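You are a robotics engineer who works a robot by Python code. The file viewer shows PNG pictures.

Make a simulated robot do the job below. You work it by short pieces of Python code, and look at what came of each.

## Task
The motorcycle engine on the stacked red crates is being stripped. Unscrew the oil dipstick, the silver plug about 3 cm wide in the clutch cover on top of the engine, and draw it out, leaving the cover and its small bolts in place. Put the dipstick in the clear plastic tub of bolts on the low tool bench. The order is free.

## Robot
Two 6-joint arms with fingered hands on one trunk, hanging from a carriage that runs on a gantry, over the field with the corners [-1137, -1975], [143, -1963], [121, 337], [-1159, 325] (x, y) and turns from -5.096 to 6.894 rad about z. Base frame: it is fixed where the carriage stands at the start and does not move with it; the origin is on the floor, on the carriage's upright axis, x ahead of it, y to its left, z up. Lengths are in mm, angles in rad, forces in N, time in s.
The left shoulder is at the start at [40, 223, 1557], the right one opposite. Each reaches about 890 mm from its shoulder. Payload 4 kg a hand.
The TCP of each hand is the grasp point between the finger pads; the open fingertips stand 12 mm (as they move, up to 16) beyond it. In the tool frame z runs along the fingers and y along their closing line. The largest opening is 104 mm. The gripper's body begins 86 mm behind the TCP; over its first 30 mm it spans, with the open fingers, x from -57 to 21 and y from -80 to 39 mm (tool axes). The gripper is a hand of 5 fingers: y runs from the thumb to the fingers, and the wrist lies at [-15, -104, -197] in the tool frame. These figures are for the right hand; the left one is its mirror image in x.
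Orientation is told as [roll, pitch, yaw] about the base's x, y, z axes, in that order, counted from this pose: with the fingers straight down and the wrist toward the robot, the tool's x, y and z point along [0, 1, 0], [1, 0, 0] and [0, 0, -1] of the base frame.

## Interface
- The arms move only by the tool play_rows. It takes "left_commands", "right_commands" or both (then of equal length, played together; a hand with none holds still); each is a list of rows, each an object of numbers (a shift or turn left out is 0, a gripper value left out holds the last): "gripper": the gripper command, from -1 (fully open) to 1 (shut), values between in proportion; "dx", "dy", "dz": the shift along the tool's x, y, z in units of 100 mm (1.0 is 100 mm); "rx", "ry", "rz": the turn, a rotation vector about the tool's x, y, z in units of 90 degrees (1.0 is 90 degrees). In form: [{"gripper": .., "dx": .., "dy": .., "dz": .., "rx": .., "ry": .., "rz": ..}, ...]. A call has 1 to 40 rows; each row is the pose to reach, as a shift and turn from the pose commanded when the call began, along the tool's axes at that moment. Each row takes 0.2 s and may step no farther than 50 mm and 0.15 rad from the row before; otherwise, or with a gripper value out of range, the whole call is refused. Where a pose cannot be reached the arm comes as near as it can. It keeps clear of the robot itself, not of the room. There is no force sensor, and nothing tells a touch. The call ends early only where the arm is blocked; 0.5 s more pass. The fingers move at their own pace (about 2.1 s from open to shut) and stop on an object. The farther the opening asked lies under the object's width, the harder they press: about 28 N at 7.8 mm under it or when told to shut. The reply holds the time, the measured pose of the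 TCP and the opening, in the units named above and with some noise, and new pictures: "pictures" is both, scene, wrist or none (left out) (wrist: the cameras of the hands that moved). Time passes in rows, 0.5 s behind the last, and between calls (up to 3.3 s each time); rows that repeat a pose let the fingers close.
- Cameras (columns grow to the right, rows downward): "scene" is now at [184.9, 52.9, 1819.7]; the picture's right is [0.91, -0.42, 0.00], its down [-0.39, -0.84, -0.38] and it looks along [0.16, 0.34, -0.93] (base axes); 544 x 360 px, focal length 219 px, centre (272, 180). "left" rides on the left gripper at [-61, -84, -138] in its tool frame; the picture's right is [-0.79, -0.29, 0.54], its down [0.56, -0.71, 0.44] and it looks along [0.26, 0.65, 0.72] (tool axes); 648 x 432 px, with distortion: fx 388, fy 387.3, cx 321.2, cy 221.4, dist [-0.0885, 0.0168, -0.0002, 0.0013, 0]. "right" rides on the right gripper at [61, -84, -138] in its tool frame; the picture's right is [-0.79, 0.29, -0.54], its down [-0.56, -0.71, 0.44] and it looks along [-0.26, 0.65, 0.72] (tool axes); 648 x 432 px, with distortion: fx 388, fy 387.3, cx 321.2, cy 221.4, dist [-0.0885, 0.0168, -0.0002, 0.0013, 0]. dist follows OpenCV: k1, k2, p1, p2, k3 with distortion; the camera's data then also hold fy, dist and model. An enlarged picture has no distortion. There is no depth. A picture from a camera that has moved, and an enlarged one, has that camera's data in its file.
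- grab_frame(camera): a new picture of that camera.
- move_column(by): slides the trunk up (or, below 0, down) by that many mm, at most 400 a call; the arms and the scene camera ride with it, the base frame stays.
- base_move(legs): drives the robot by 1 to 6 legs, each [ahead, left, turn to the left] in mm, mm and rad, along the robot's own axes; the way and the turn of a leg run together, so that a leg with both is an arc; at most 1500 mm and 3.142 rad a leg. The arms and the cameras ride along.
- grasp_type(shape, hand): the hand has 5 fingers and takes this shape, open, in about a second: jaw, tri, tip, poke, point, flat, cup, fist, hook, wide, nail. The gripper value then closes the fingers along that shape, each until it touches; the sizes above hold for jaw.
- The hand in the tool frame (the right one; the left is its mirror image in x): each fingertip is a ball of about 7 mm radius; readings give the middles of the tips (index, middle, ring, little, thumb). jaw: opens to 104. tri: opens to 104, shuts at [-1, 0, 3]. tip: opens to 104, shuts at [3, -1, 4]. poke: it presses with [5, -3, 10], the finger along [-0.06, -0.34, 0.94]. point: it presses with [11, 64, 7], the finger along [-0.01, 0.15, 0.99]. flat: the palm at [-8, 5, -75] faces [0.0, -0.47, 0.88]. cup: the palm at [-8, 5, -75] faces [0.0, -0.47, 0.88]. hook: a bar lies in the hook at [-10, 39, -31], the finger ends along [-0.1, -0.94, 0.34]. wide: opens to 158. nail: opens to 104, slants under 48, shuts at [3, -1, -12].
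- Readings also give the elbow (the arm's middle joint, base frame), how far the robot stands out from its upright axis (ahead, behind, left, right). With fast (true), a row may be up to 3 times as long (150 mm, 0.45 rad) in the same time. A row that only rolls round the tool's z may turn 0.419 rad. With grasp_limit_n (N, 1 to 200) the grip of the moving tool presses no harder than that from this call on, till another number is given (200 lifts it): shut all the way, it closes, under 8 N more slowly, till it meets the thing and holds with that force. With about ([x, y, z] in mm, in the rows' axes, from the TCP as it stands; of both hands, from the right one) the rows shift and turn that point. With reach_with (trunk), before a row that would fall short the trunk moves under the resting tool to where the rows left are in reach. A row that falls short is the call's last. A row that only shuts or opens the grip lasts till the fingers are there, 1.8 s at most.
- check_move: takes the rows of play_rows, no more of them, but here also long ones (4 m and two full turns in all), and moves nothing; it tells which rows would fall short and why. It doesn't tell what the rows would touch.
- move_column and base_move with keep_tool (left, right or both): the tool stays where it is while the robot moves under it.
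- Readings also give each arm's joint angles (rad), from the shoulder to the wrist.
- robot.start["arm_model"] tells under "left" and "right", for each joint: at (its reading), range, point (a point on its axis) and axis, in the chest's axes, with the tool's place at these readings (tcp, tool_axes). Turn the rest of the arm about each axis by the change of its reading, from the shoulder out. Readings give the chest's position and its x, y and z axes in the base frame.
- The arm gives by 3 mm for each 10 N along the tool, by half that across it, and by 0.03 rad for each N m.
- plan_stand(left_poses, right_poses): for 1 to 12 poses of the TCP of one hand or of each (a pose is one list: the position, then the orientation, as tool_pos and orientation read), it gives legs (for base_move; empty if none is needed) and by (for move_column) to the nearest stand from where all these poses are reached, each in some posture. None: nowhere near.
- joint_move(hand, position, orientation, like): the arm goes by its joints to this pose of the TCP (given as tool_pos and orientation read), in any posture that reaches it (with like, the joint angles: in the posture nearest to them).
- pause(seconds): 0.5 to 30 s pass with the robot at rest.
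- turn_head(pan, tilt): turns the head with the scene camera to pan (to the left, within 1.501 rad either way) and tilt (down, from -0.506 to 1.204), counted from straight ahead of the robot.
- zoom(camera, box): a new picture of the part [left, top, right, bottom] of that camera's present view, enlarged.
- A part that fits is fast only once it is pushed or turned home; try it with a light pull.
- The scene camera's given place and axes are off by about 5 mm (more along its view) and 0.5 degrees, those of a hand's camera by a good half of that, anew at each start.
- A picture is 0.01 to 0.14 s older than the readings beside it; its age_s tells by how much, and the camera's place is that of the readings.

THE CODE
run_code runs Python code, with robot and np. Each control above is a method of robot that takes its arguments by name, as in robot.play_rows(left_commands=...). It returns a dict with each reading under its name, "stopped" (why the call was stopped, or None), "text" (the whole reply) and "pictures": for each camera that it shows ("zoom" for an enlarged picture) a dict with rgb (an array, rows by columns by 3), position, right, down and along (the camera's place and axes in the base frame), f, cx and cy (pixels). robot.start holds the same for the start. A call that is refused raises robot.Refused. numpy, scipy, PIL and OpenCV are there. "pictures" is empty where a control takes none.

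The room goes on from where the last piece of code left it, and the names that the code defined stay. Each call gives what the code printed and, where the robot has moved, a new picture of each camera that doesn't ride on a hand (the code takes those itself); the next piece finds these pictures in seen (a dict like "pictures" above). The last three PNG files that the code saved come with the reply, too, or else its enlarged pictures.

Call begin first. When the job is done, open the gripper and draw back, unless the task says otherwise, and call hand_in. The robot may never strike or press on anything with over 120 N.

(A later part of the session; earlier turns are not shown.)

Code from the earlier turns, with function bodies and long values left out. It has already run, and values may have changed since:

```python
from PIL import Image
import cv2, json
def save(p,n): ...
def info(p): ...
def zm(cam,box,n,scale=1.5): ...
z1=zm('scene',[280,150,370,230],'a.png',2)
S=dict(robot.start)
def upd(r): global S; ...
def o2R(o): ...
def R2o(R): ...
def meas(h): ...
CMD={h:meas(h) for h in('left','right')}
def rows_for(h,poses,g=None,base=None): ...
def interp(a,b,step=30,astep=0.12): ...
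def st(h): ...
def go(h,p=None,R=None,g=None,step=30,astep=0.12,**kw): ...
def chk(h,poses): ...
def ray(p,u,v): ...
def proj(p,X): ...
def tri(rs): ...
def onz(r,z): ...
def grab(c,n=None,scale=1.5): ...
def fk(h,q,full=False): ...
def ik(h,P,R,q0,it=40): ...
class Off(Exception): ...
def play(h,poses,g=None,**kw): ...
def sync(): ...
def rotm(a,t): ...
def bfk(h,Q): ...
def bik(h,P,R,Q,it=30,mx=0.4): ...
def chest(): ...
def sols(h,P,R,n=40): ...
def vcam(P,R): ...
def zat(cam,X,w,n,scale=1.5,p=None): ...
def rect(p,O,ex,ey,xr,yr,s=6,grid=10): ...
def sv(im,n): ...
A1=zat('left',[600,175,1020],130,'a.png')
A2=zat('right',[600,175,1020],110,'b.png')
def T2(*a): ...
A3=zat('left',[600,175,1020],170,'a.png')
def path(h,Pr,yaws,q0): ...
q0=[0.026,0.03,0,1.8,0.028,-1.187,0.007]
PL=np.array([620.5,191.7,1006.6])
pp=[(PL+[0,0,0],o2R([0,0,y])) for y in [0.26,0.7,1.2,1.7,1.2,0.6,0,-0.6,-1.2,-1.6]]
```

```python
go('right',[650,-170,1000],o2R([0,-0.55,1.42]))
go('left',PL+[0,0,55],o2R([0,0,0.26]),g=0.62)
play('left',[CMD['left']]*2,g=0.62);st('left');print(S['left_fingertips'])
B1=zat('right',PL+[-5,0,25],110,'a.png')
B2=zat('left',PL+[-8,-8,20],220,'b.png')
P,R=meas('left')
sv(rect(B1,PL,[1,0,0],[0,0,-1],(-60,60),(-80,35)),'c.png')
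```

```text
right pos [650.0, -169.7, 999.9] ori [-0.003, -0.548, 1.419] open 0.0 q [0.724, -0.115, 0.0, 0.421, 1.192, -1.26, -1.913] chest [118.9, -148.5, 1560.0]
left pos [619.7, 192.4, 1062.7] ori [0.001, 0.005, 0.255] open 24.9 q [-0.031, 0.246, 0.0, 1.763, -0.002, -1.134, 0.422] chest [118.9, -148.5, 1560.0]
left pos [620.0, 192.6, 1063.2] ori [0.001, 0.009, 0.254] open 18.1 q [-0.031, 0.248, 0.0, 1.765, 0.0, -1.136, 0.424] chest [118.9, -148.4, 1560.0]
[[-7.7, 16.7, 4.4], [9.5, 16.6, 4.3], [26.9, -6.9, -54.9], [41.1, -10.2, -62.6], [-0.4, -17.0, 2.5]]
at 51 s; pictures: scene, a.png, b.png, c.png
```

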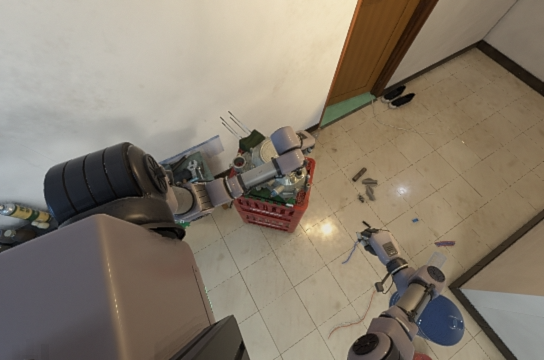

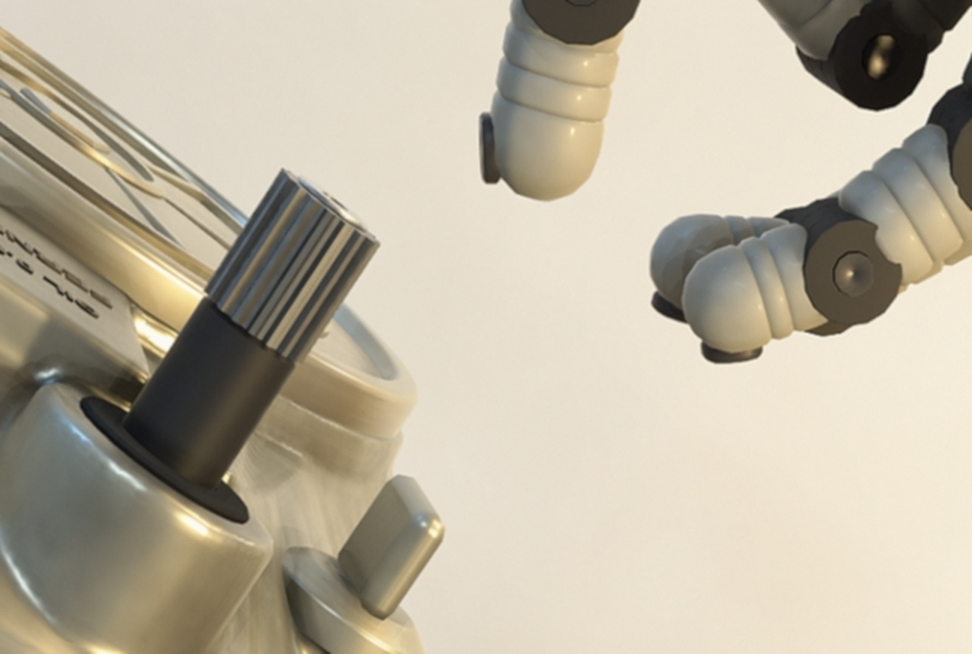

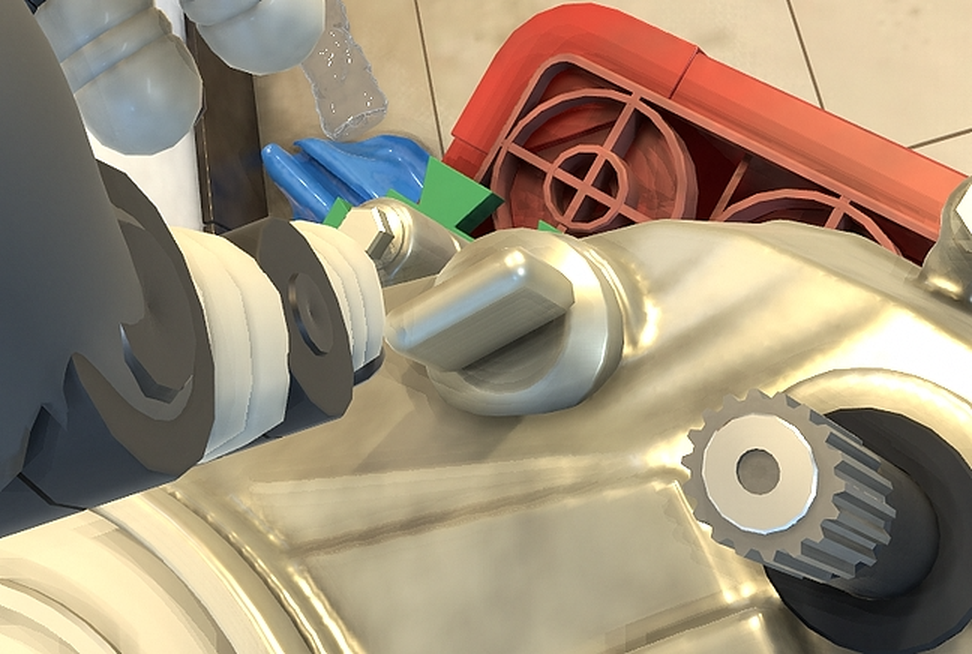

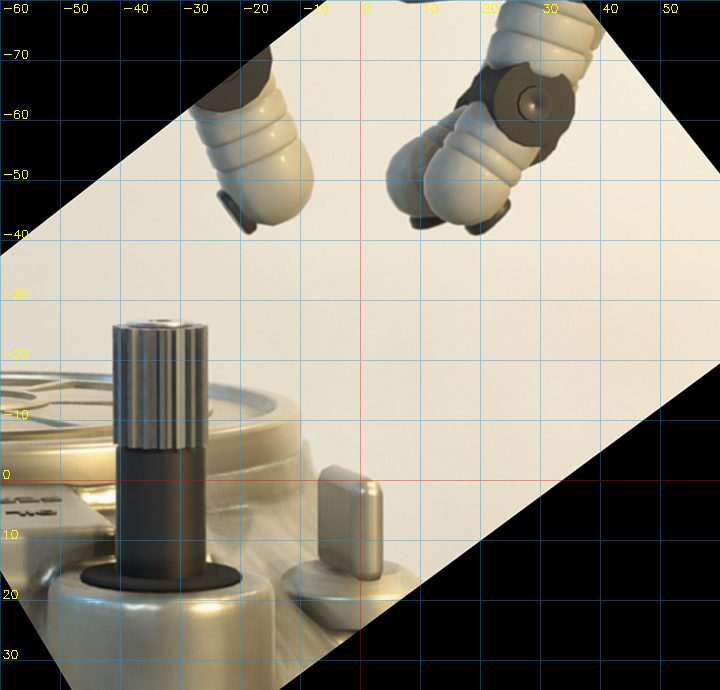

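```python
def tips(h='left'):
    P,R=meas(h);return P+np.array(S[h+'_fingertips'])@R.T
def overlay(p,pts,rads,n,scale=1.5):
    im=np.array(Image.fromarray(p['rgb']).resize((int(p['rgb'].shape[1]*scale),int(p['rgb'].shape[0]*scale)),Image.LANCZOS))
    for X,r in zip(pts,rads):
        u,v=(proj(p,X)[0]+0.5)*scale-0.5;d=(np.array(X)-p['position'])@np.array(p['along'])
        cv2.circle(im,(int(round(u)),int(round(v))),max(2,int(r*p['f']/d*scale)),(255,0,0),1,cv2.LINE_AA)
    sv(im,n)
B3=zat('left',tips()[[0,1,4]].mean(0)+[0,0,-12],260,None)
overlay(B3,list(tips()[[0,1,4]])+[[618.4,191.7,1010]],[7,7,7,0.3],'a.png')
print('shaft L only',T2((A1,731,276),(A3,567,431),(B2,758,471)))
print('shaft',T2((B1,336,199),(B2,758,471)))
for p,a,b in[(A1,(323,150),(190,285)),(A3,(473,118),(341,126)),(B2,(515,264),(401,326))]:
    for z in (1007,1010):
        u=onz(ray(p,a[0]/1.5,a[1]/1.5),z);v=onz(ray(p,b[0]/1.5,b[1]/1.5),z);print(z,(u+v)/2,np.linalg.norm(u-v),np.arctan2(u[0]-v[0],v[1]-u[1]))
```

```text
shaft L only (array([ 587.648,  152.19 , 1045.439]), [1.37, 1.35, 0.53])
shaft (array([ 587.37 ,  154.811, 1036.82 ]), [1.71, 1.71])
1007 [ 622.429  191.672 1007.   ] 18.520301960112505 0.2727432745927435
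1010 [ 621.307  190.92  1010.   ] 18.307669331408572 0.27274327459274456
1007 [ 623.373  195.343 1007.   ] 17.794055527758136 0.21087500759531821
1010 [ 622.75  193.84 1010.  ] 17.57572355809239 0.21087500759531339
1007 [ 622.754  193.956 1007.   ] 17.069862530776216 0.22093475728821568
1010 [ 621.709  192.692 1010.   ] 16.80258910910436 0.22093475728821768
at 51 s; pictures: a.png
```

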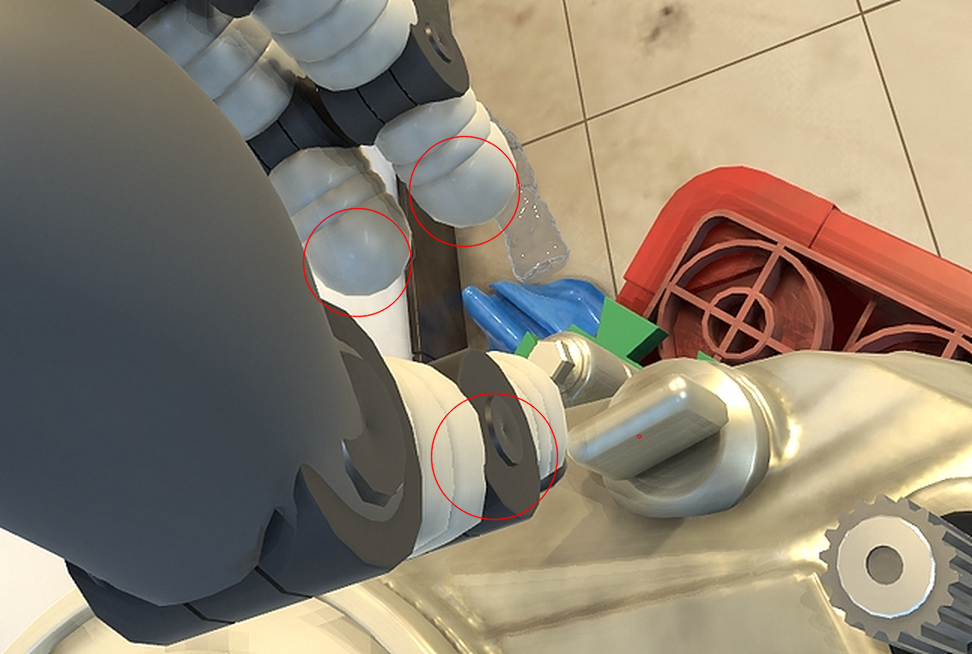

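```python
PL=np.array([618.6,192.5,1010.])
B4=zat('right',[570,240,1020],150,'b.png')
sv(rect(z1,[621,192,1013],[1,0,0],[0,-1,0],(-140,30),(-160,60),s=4),'a.png')
sv(rect(B4,[618.6,225,1007.2],[1,0,0],[0,0,-1],(-100,30),(-50,35)),'c.png')
```

```text
at 51 s; pictures: b.png, a.png, c.png
```

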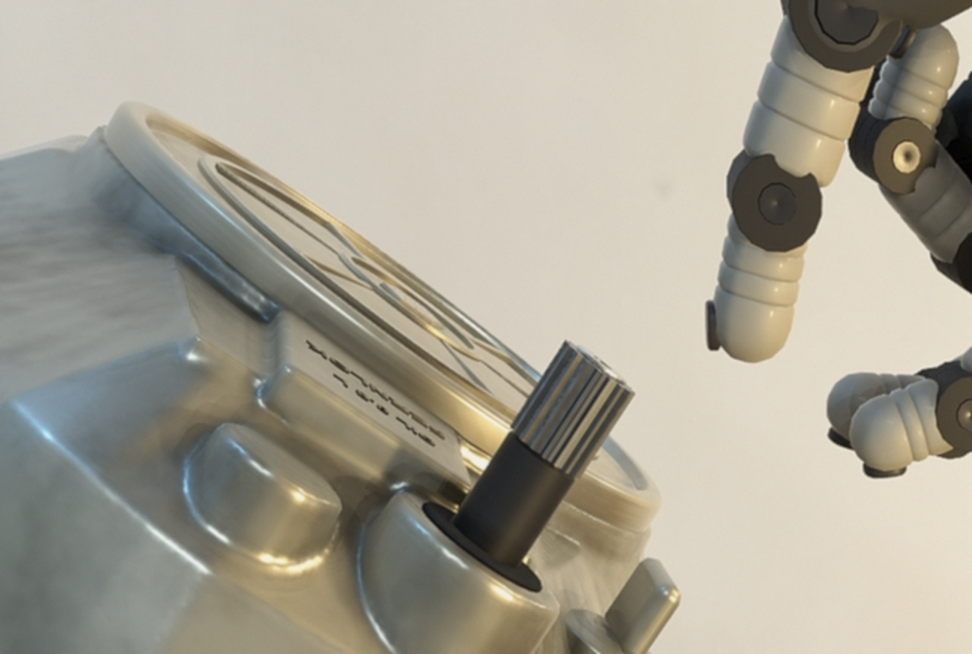

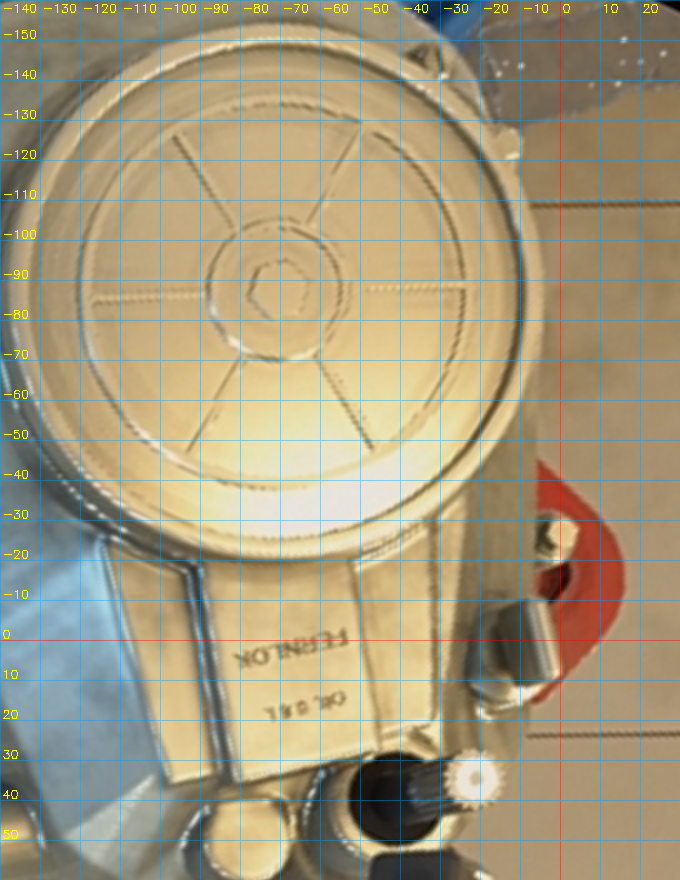

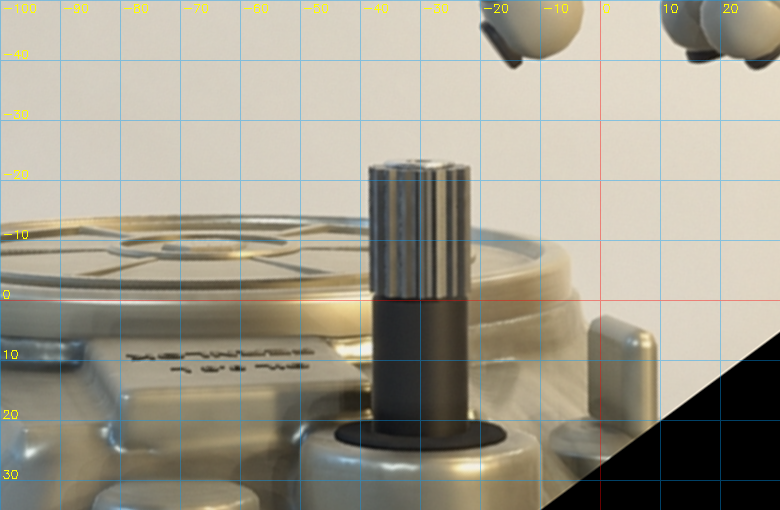

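```python
OFFS=np.array([1.8,-0.3,0])
def pose(yaw,z,c=None):
    R=o2R([0,0,yaw]);c=PL if c is None else c
    return np.array([c[0],c[1],z])-R@OFFS,R
def look(tag='',zr=(-60,30)):
    b=zat('right',PL+[-3,0,14],110,None)
    sv(rect(b,[PL[0]+0.5,PL[1],1007.2],[1,0,0],[0,0,-1],(-60,60),zr,s=7),'a.png')
    l=zat('left',PL+[0,0,-3],200,'b.png')
    return b,l
go('left',*pose(0.23,1024),step=12)
go('left',*pose(0.23,1009),step=5)
C1=look()
```

```text
left pos [619.6, 191.0, 1024.0] ori [0.0, 0.007, 0.233] open 17.9 q [-0.037, 0.229, 0.0, 1.656, -0.003, -1.018, 0.396] chest [118.9, -148.4, 1560.0]
left pos [618.3, 192.1, 1009.6] ori [-0.001, 0.007, 0.233] open 17.9 q [-0.033, 0.218, 0.0, 1.604, -0.012, -0.97, 0.394] chest [118.8, -148.4, 1560.0]
at 53 s; pictures: scene, a.png, b.png
```

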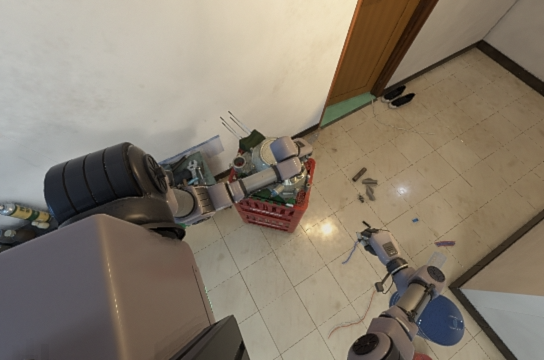

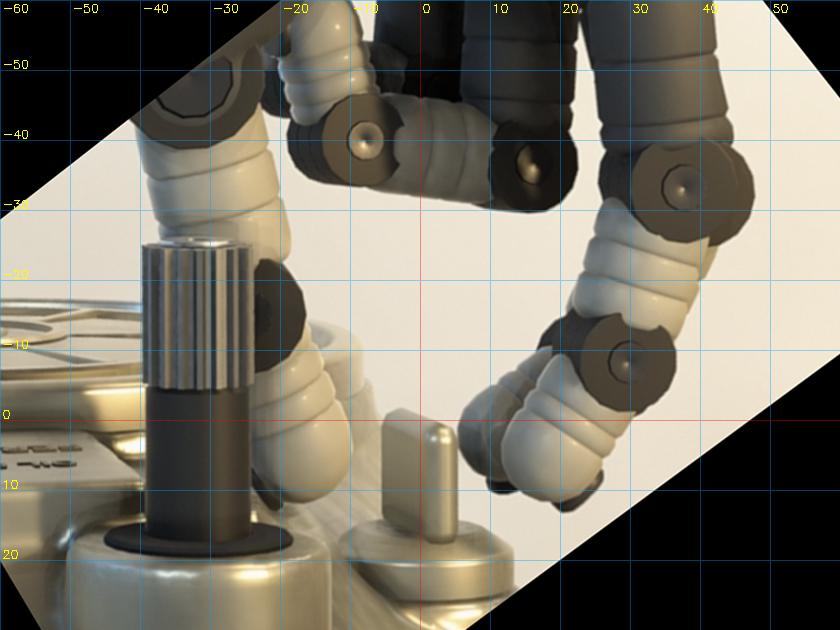

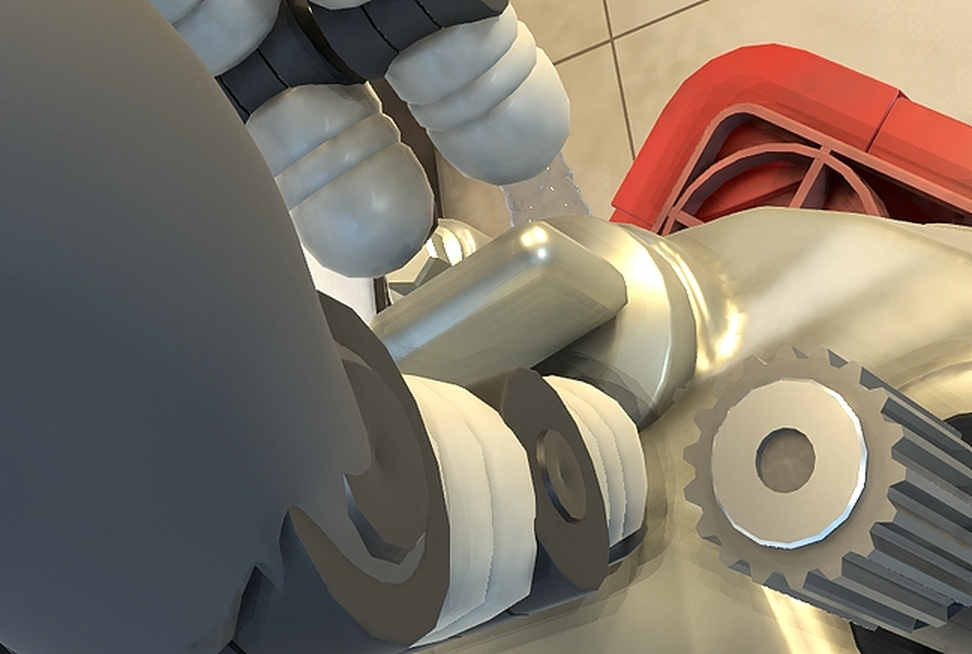

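```python
go('left',*pose(0.23,1006.8),step=5)
play('left',[CMD['left']]*4,g=1);st('left');print(S['left_fingertips'])
C2=look()
```

```text
left pos [620.3, 191.3, 1008.0] ori [-0.003, 0.005, 0.232] open 17.9 q [-0.031, 0.216, 0.0, 1.597, -0.016, -0.962, 0.394] chest [118.9, -148.4, 1560.0]
left pos [619.3, 191.1, 1006.6] ori [-0.003, 0.005, 0.232] open 0.6 q [-0.033, 0.215, 0.0, 1.595, -0.016, -0.958, 0.396] chest [118.9, -148.5, 1560.0]
[[-5.8, 8.2, 3.7], [9.4, 7.3, 2.5], [27.9, -6.7, -63.7], [41.7, -9.0, -67.5], [1.6, -7.1, 1.7]]
at 56 s; pictures: scene, a.png, b.png
```

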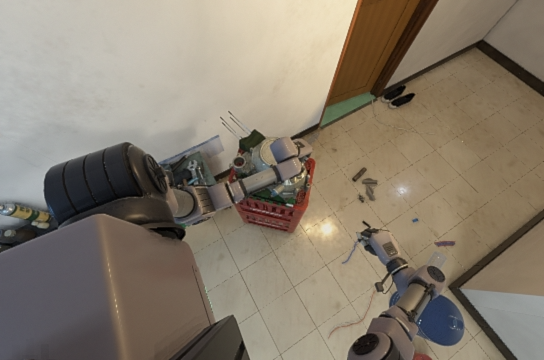

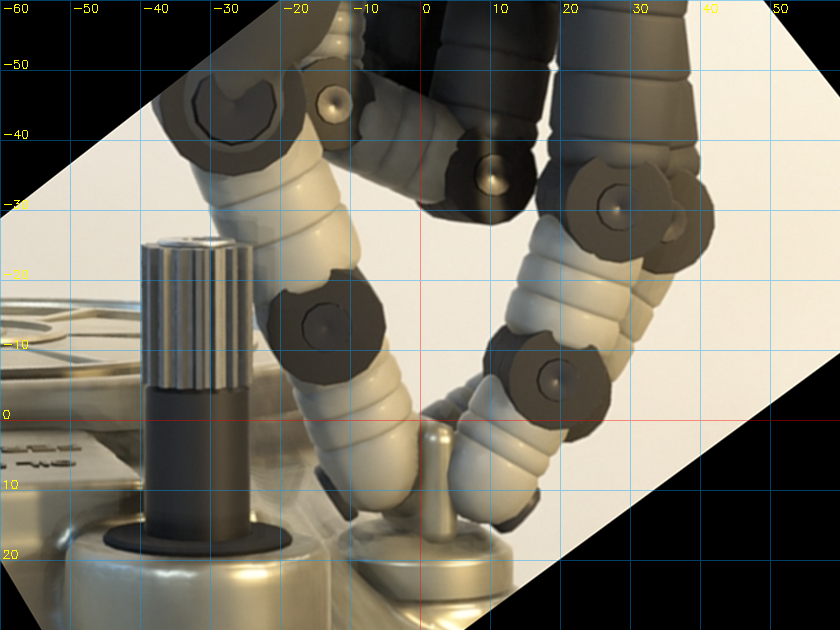

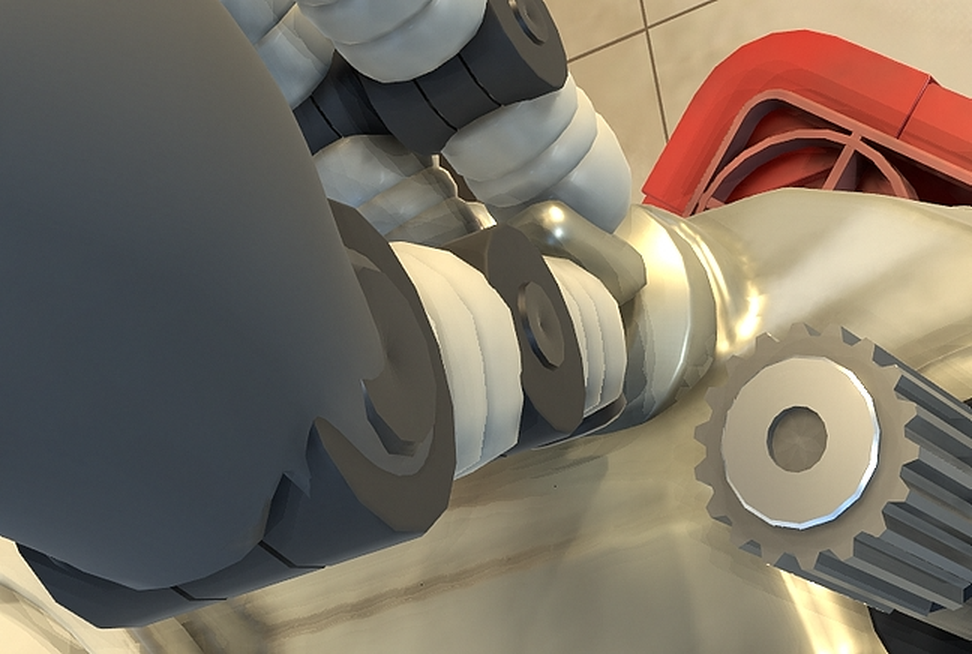

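```python
def turn(y0,y1,z0,z1,da=0.07,g=None):
    n=int(np.ceil(abs(y1-y0)/da))
    r=play('left',[pose(y0+(y1-y0)*i/n,z0+(z1-z0)*i/n) for i in range(1,n+1)],g);st('left');print(S['left_fingertips'],S['clock']);return r
turn(0.23,0.68,1006.8,1007,0.05)
C3=look()
```

```text
left pos [621.1, 190.3, 1007.8] ori [0.003, -0.002, 0.672] open 0.7 q [0.024, 0.101, 0.0, 1.504, -0.387, -1.077, 0.883] chest [119.1, -148.7, 1560.0]
[[-6.2, 3.8, 2.8], [9.7, 10.6, 4.1], [26.8, -5.3, -65.0], [42.9, -7.4, -71.7], [3.4, -8.2, 2.0]] 57.8
at 58 s; pictures: scene, a.png, b.png
```

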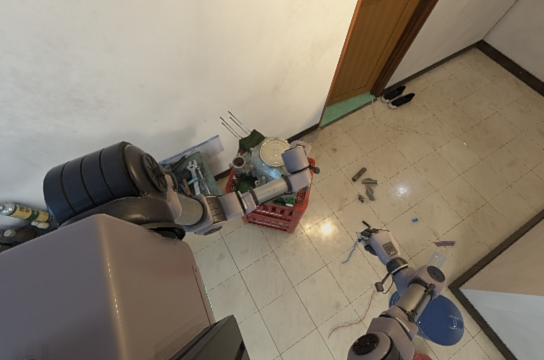

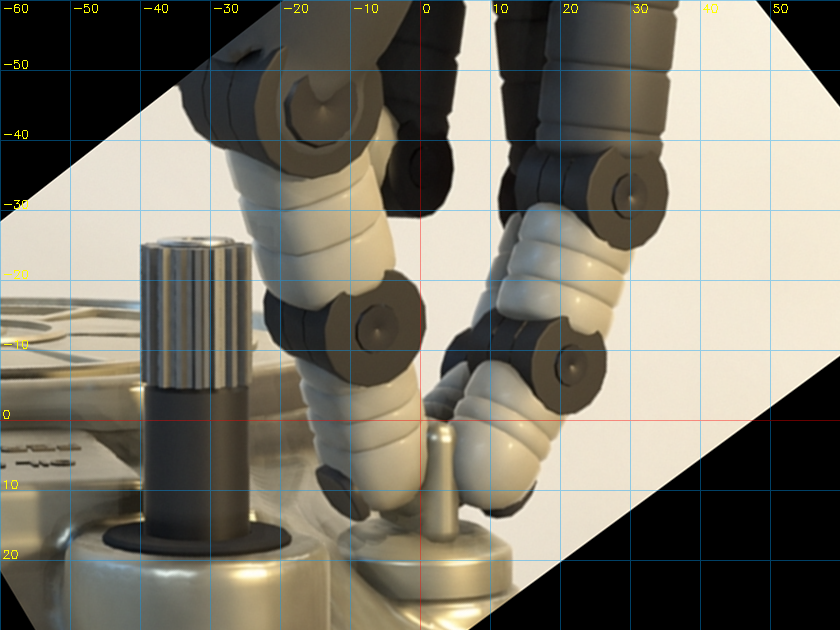

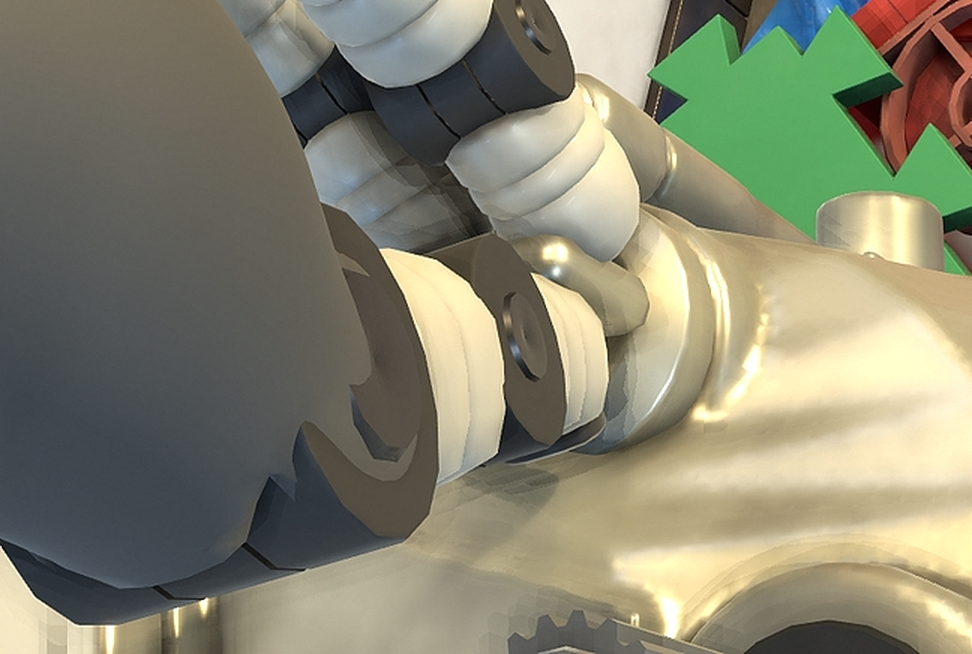

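```python
def lag():
    t=np.array(S['left_fingertips']);return round(float(np.arctan2(t[1,1]-t[0,1],t[1,0]-t[0,0])),2)
turn(0.68,0.88,1007,1007,0.05);print(lag())
turn(0.88,1.08,1007,1007,0.05);print(lag())
C4=look()
```

```text
left pos [620.0, 194.2, 1006.7] ori [-0.001, -0.005, 0.88] open 0.3 q [0.061, 0.068, 0.0, 1.449, -0.503, -1.162, 1.093] chest [118.8, -148.2, 1560.0]
[[-6.6, 8.2, 4.3], [9.6, 6.6, 2.9], [26.8, -5.3, -65.0], [42.9, -7.4, -71.7], [-3.2, -6.9, 2.3]] 59.1
-0.1
left pos [621.8, 193.5, 1007.8] ori [-0.004, -0.004, 1.075] open 0.2 q [0.11, 0.042, 0.0, 1.386, -0.576, -1.258, 1.276] chest [118.8, -148.4, 1560.1]
[[-6.6, 8.2, 4.3], [9.6, 6.6, 2.9], [26.8, -5.3, -65.0], [42.9, -7.4, -71.7], [-1.6, -7.8, 2.5]] 60.3
-0.1
at 60 s; pictures: scene, a.png, b.png
```

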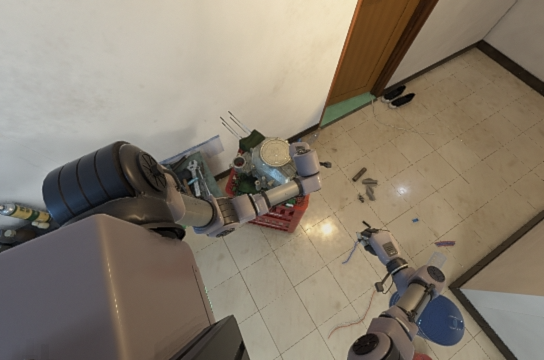

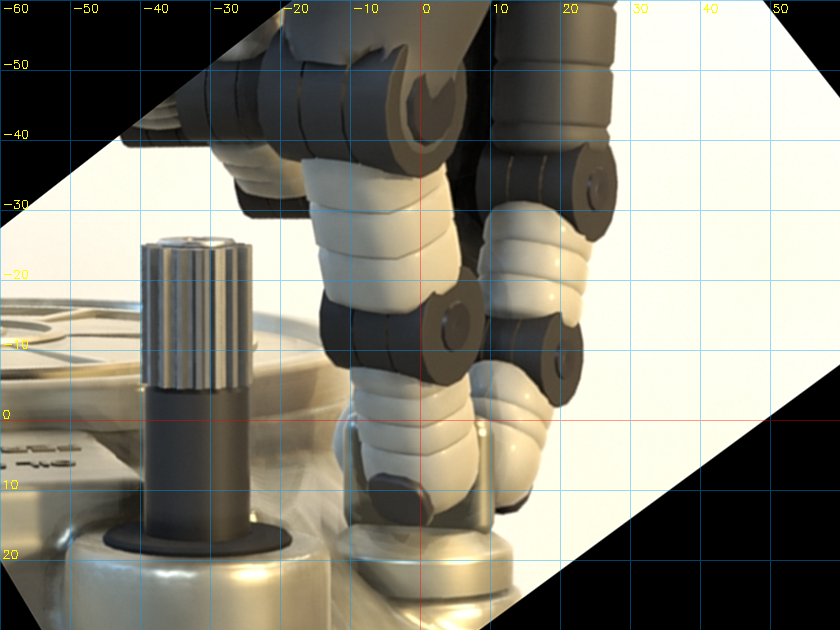

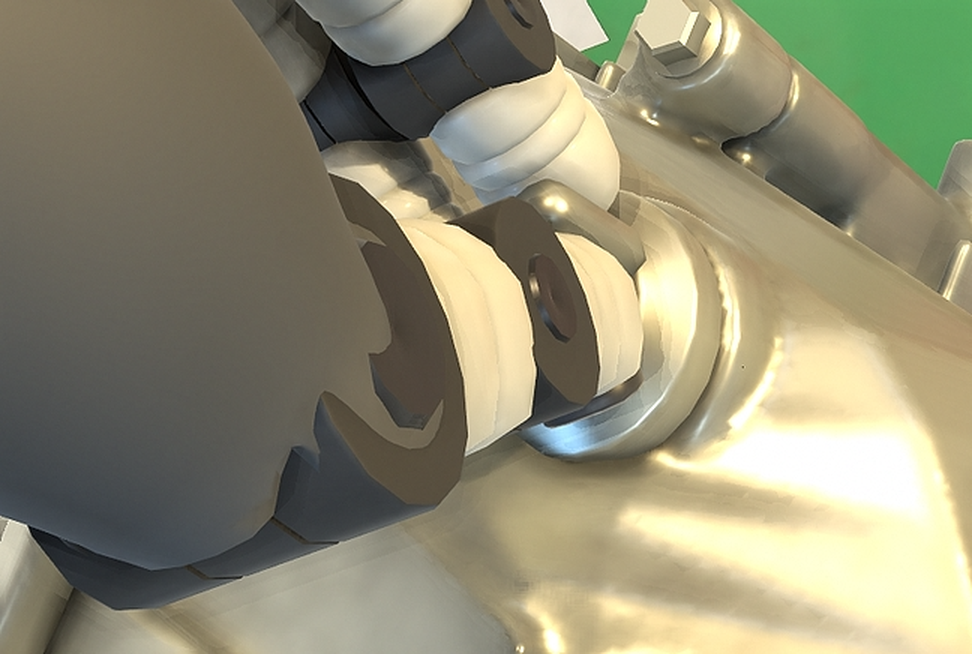

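```python
turn(1.08,1.45,1007,1007.2,0.07);print(lag())
play('left',[CMD['left']]*3,g=0.62);st('left')
go('left',*pose(1.45,1032),step=10)
D1=look()
turn(1.45,-1.62,1032,1032,0.14)
l=zat('left',PL+[0,0,-3],220,'c.png')
```

```text
left pos [621.5, 193.6, 1007.2] ori [0.0, -0.003, 1.446] open 0.2 q [0.225, 0.01, 0.0, 1.232, -0.644, -1.457, 1.604] chest [119.0, -148.4, 1560.0]
[[-6.6, 8.2, 4.3], [9.6, 6.6, 2.9], [26.8, -5.3, -65.0], [42.9, -7.4, -71.7], [-1.6, -7.1, 2.7]] 62.0
-0.1
left pos [621.2, 192.1, 1007.0] ori [0.002, -0.003, 1.446] open 22.1 q [0.225, 0.009, 0.0, 1.236, -0.644, -1.461, 1.602] chest [118.9, -148.4, 1560.0]
left pos [621.2, 193.6, 1032.3] ori [0.002, -0.003, 1.446] open 22.1 q [0.222, 0.01, 0.0, 1.321, -0.639, -1.525, 1.553] chest [118.9, -148.4, 1560.0]
left pos [615.9, 193.1, 1032.7] ori [-0.001, -0.001, -1.623] open 22.1 q [0.384, 0.454, 0.0, 1.187, 1.063, -1.679, -1.656] chest [118.9, -148.4, 1560.0]
[[-6.9, 17.6, 4.2], [10.4, 17.4, 3.8], [25.9, -7.0, -55.7], [41.8, -10.1, -60.8], [0.2, -18.0, 3.0]] 69.6
at 70 s; pictures: scene, a.png, b.png, c.png
```

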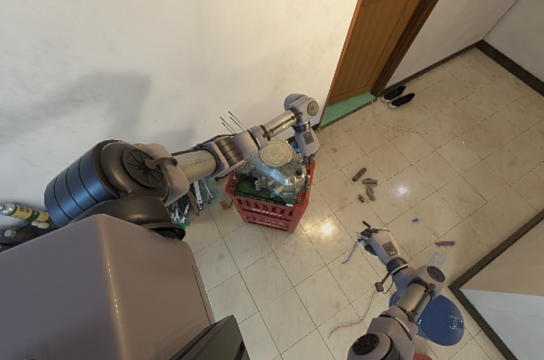

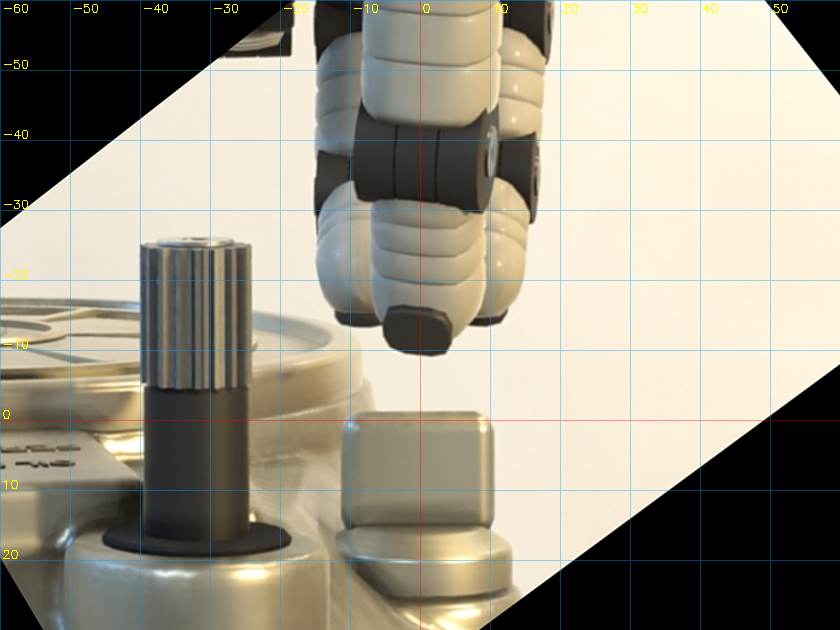

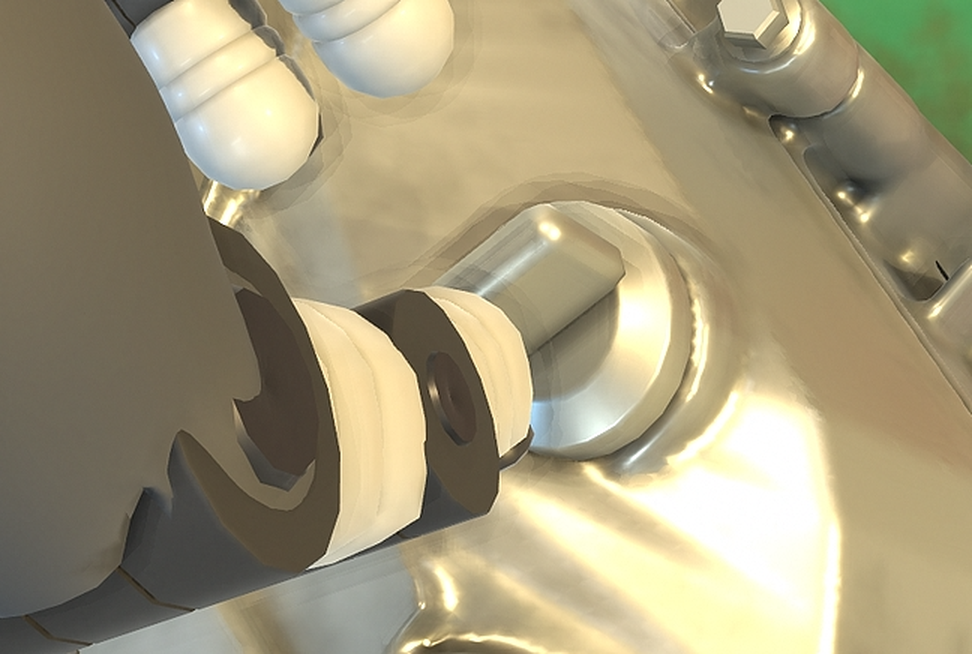

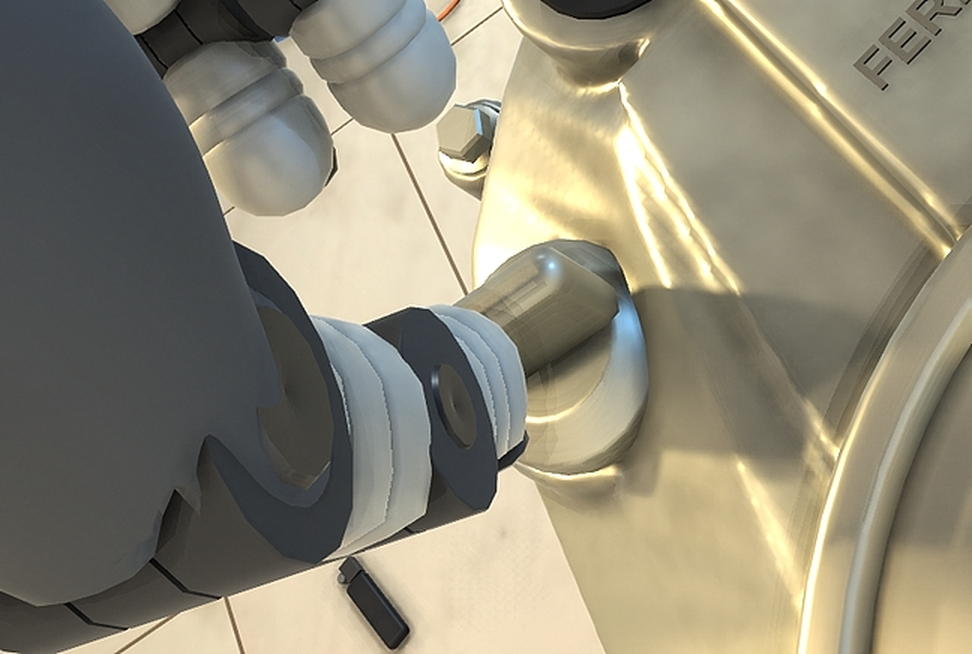

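```python
PL[:2]=[619.2,193.0]
go('left',*pose(-1.62,1007.5),step=7)
play('left',[CMD['left']]*4,g=1);st('left');print(S['left_fingertips'],lag())
D2=look()
```

```text
left pos [616.2, 193.5, 1009.1] ori [-0.003, -0.001, -1.621] open 22.1 q [0.412, 0.426, 0.0, 1.072, 1.028, -1.635, -1.731] chest [118.9, -148.5, 1560.0]
left pos [616.0, 193.9, 1009.0] ori [-0.003, -0.001, -1.621] open 0.9 q [0.412, 0.428, 0.0, 1.072, 1.028, -1.635, -1.731] chest [118.9, -148.5, 1560.0]
[[-6.2, 6.3, 4.0], [9.7, 5.5, 2.4], [27.5, -7.5, -62.5], [42.5, -9.1, -67.9], [-0.6, -8.1, 2.0]] -0.05
at 73 s; pictures: scene, a.png, b.png
```

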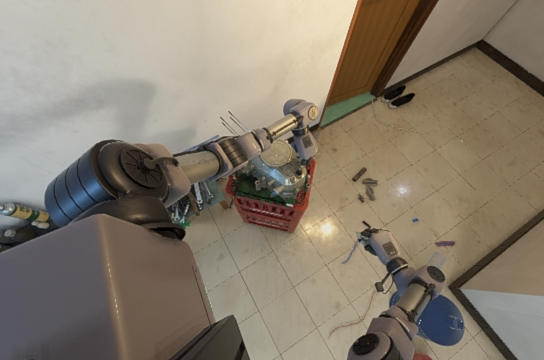

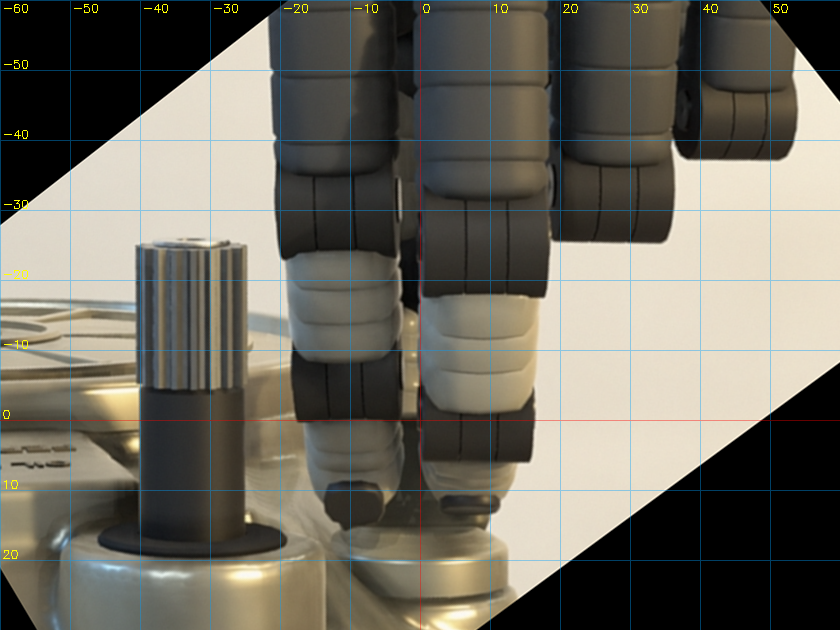

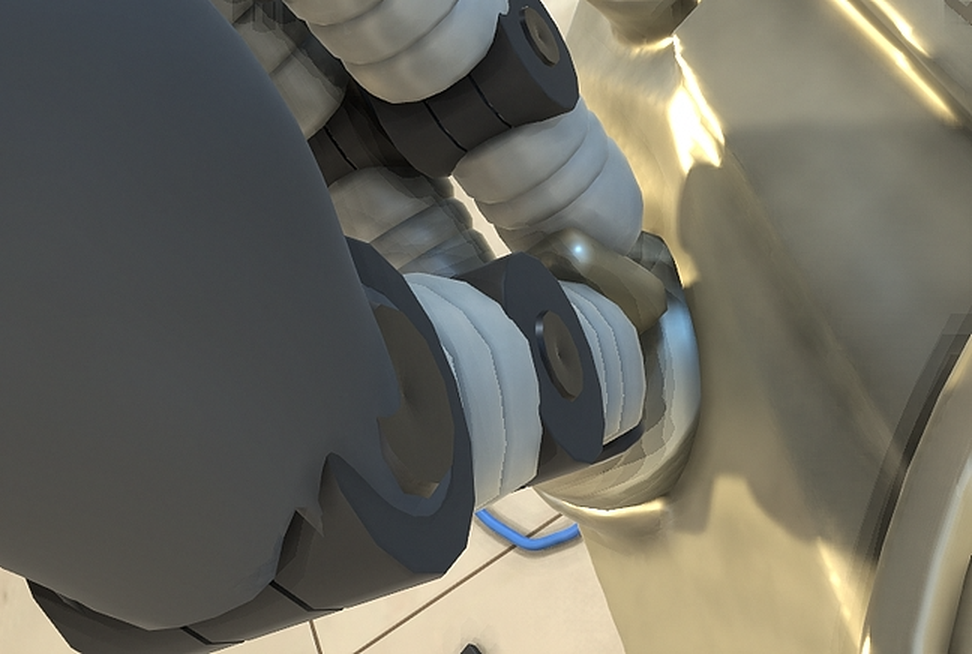

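```python
turn(-1.62,-0.1,1007.8,1008.2,0.09);print(lag())
turn(-0.1,1.47,1008.2,1008.6,0.09);print(lag())
play('left',[CMD['left']]*3,g=0.64);st('left')
go('left',*pose(1.47,1034),step=10)
D3=look()
```

```text
left pos [620.6, 190.9, 1008.8] ori [0.0, 0.005, -0.099] open 0.7 q [-0.038, 0.316, 0.0, 1.621, 0.319, -0.939, -0.002] chest [119.0, -148.5, 1560.0]
[[-5.6, 6.2, 4.0], [9.7, 5.5, 2.4], [27.4, -3.7, -64.5], [42.5, -7.0, -71.2], [-0.6, -8.1, 2.0]] 76.6
-0.05
left pos [620.8, 195.1, 1008.9] ori [-0.003, -0.002, 1.473] open 1.0 q [0.229, 0.012, 0.0, 1.234, -0.641, -1.471, 1.623] chest [119.0, -148.2, 1560.0]
[[-5.6, 6.2, 4.0], [9.7, 5.5, 2.4], [27.4, -3.7, -64.5], [42.5, -7.0, -71.2], [-1.8, -7.8, 2.4]] 80.5
-0.05
left pos [620.8, 194.6, 1009.1] ori [-0.003, -0.002, 1.472] open 20.9 q [0.23, 0.012, 0.0, 1.236, -0.639, -1.473, 1.621] chest [118.9, -148.4, 1560.0]
left pos [622.3, 194.0, 1034.1] ori [-0.002, -0.002, 1.472] open 20.9 q [0.23, 0.01, 0.0, 1.318, -0.635, -1.539, 1.573] chest [118.9, -148.4, 1560.0]
at 83 s; pictures: scene, a.png, b.png
```

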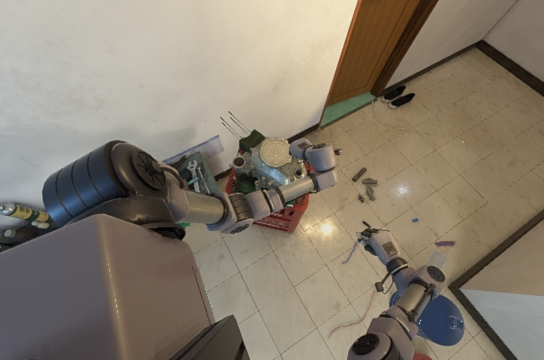

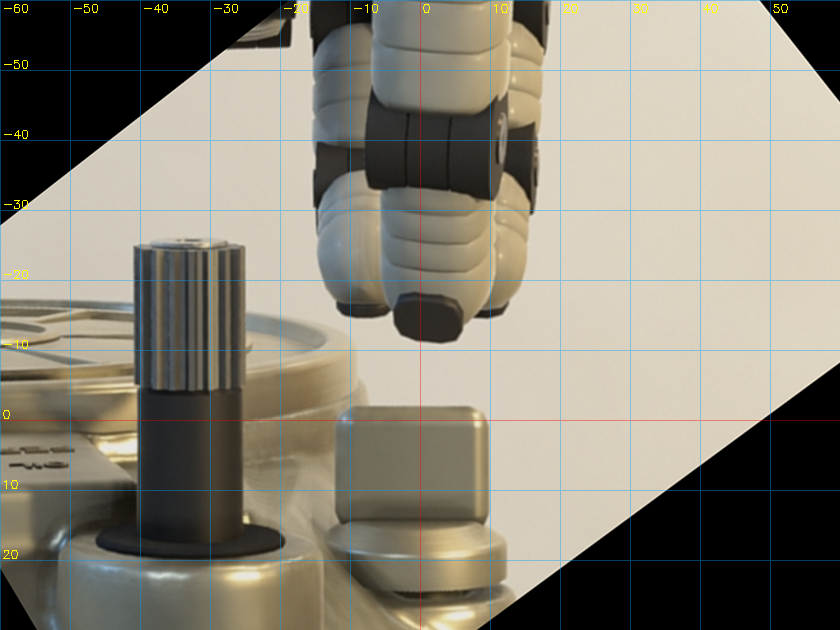

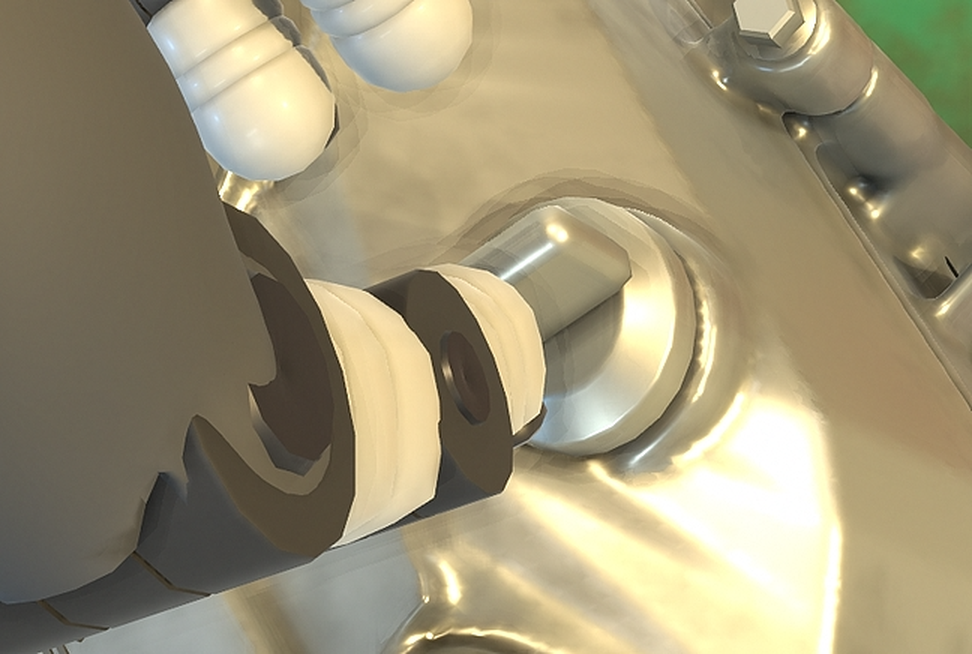

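```python
def side(w=100):
    b=zat('right',PL+[-3,0,-4],w,None)
    return rect(b,[PL[0]+0.5,PL[1],1007.2],[1,0,0],[0,0,-1],(-28,28),(-25,38),s=8)
ZG=1008.3
def stroke(pull=3):
    global ZG
    y0=R2o(CMD['left'][1])[2]
    turn(y0,-1.63,CMD['left'][0][2],ZG+25,0.14)
    go('left',*pose(-1.63,ZG),step=7)
    play('left',[CMD['left']]*4,g=1);print('grip',S['left_opening'],S['left_fingertips'],lag())
    assert abs(lag())<0.3
    turn(-1.63,1.48,ZG,ZG+0.9,0.09);print(lag());ZG+=0.9
    a=side()
    go('left',*pose(1.48,ZG+pull),step=1.5);print(S['left_fingertips'])
    b=side()
    sv(np.hstack([a,b]),'a.png')
def release():
    go('left',*pose(1.48,ZG),step=2)
    play('left',[CMD['left']]*3,g=0.64)
    go('left',*pose(1.48,ZG+25),step=10)
stroke()
```

```text
left pos [618.1, 193.1, 1035.6] ori [0.003, -0.003, -1.634] open 20.9 q [0.389, 0.454, 0.0, 1.185, 1.065, -1.688, -1.663] chest [118.8, -148.4, 1560.0]
[[-6.8, 16.4, 3.7], [10.0, 17.5, 3.1], [27.0, -7.2, -56.0], [42.0, -9.3, -62.3], [0.6, -16.6, 2.7]] 88.3
left pos [617.5, 193.1, 1009.3] ori [0.001, -0.004, -1.632] open 20.9 q [0.419, 0.426, 0.0, 1.066, 1.026, -1.641, -1.74] chest [118.9, -148.5, 1560.0]
grip 0.2 [[-6.3, 7.3, 3.7], [9.8, 6.4, 4.3], [26.7, -6.6, -64.2], [41.6, -9.3, -68.2], [0.3, -8.1, 3.3]] -0.06
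left pos [622.1, 194.7, 1009.7] ori [0.0, 0.001, 1.485] open 0.2 q [0.236, 0.01, 0.0, 1.229, -0.637, -1.484, 1.628] chest [118.7, -148.2, 1560.0]
[[-6.3, 7.3, 3.7], [9.8, 6.4, 4.3], [27.1, -3.7, -65.6], [43.1, -6.7, -71.2], [0.3, -8.1, 3.3]] 98.9
-0.06
left pos [621.9, 194.5, 1010.2] ori [0.002, 0.002, 1.483] open 0.2 q [0.236, 0.012, 0.0, 1.232, -0.635, -1.487, 1.625] chest [118.7, -148.3, 1559.9]
[[-6.3, 7.3, 3.7], [9.8, 6.4, 4.3], [27.1, -3.7, -65.6], [43.1, -6.7, -71.2], [0.3, -8.1, 3.3]]
at 99 s; pictures: scene, a.png
```

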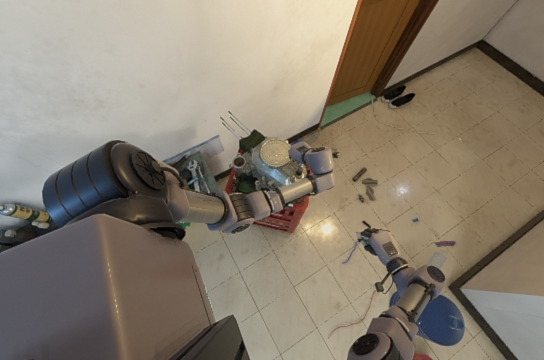

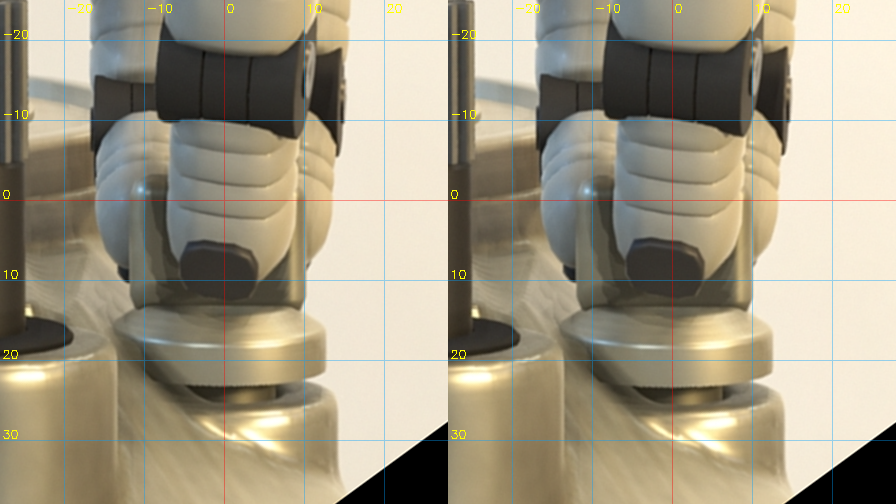

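```python
release(); stroke()
```

```text
left pos [622.1, 194.6, 1009.8] ori [0.002, 0.002, 1.483] open 0.2 q [0.236, 0.012, 0.0, 1.23, -0.635, -1.484, 1.627] chest [118.7, -148.3, 1560.1]
left pos [622.0, 194.0, 1035.0] ori [-0.001, 0.002, 1.483] open 21.5 q [0.234, 0.012, 0.0, 1.318, -0.63, -1.55, 1.578] chest [119.0, -148.4, 1560.0]
left pos [616.6, 192.5, 1033.7] ori [0.001, -0.004, -1.633] open 21.4 q [0.387, 0.454, 0.0, 1.189, 1.065, -1.688, -1.662] chest [118.8, -148.4, 1560.0]
[[-7.3, 16.7, 3.5], [9.4, 17.4, 4.0], [25.8, -7.9, -56.5], [41.6, -9.0, -62.0], [-0.2, -17.9, 2.6]] 107.7
left pos [618.7, 192.7, 1011.5] ori [0.001, -0.004, -1.631] open 21.4 q [0.417, 0.428, 0.0, 1.072, 1.028, -1.642, -1.74] chest [118.9, -148.4, 1560.0]
grip 0.0 [[-5.5, 5.8, 3.4], [10.1, 6.3, 4.2], [25.8, -7.1, -62.5], [42.0, -9.0, -67.4], [0.5, -7.6, 4.0]] 0.03
left pos [621.1, 194.4, 1010.4] ori [0.006, -0.004, 1.481] open 0.0 q [0.236, 0.01, 0.0, 1.23, -0.642, -1.484, 1.623] chest [118.8, -148.3, 1560.0]
[[-5.7, 6.3, 4.3], [10.4, 5.3, 3.4], [27.9, -4.0, -65.8], [43.0, -7.2, -71.9], [-0.2, -7.5, 2.2]] 118.4
-0.06
left pos [620.7, 194.1, 1010.7] ori [0.006, -0.002, 1.479] open 0.2 q [0.234, 0.01, 0.0, 1.234, -0.641, -1.485, 1.62] chest [118.7, -148.4, 1559.9]
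[[-5.7, 6.3, 4.3], [10.4, 5.3, 3.4], [27.9, -4.0, -65.8], [43.0, -7.2, -71.9], [-0.2, -7.5, 2.2]]
at 119 s; pictures: scene, a.png
```

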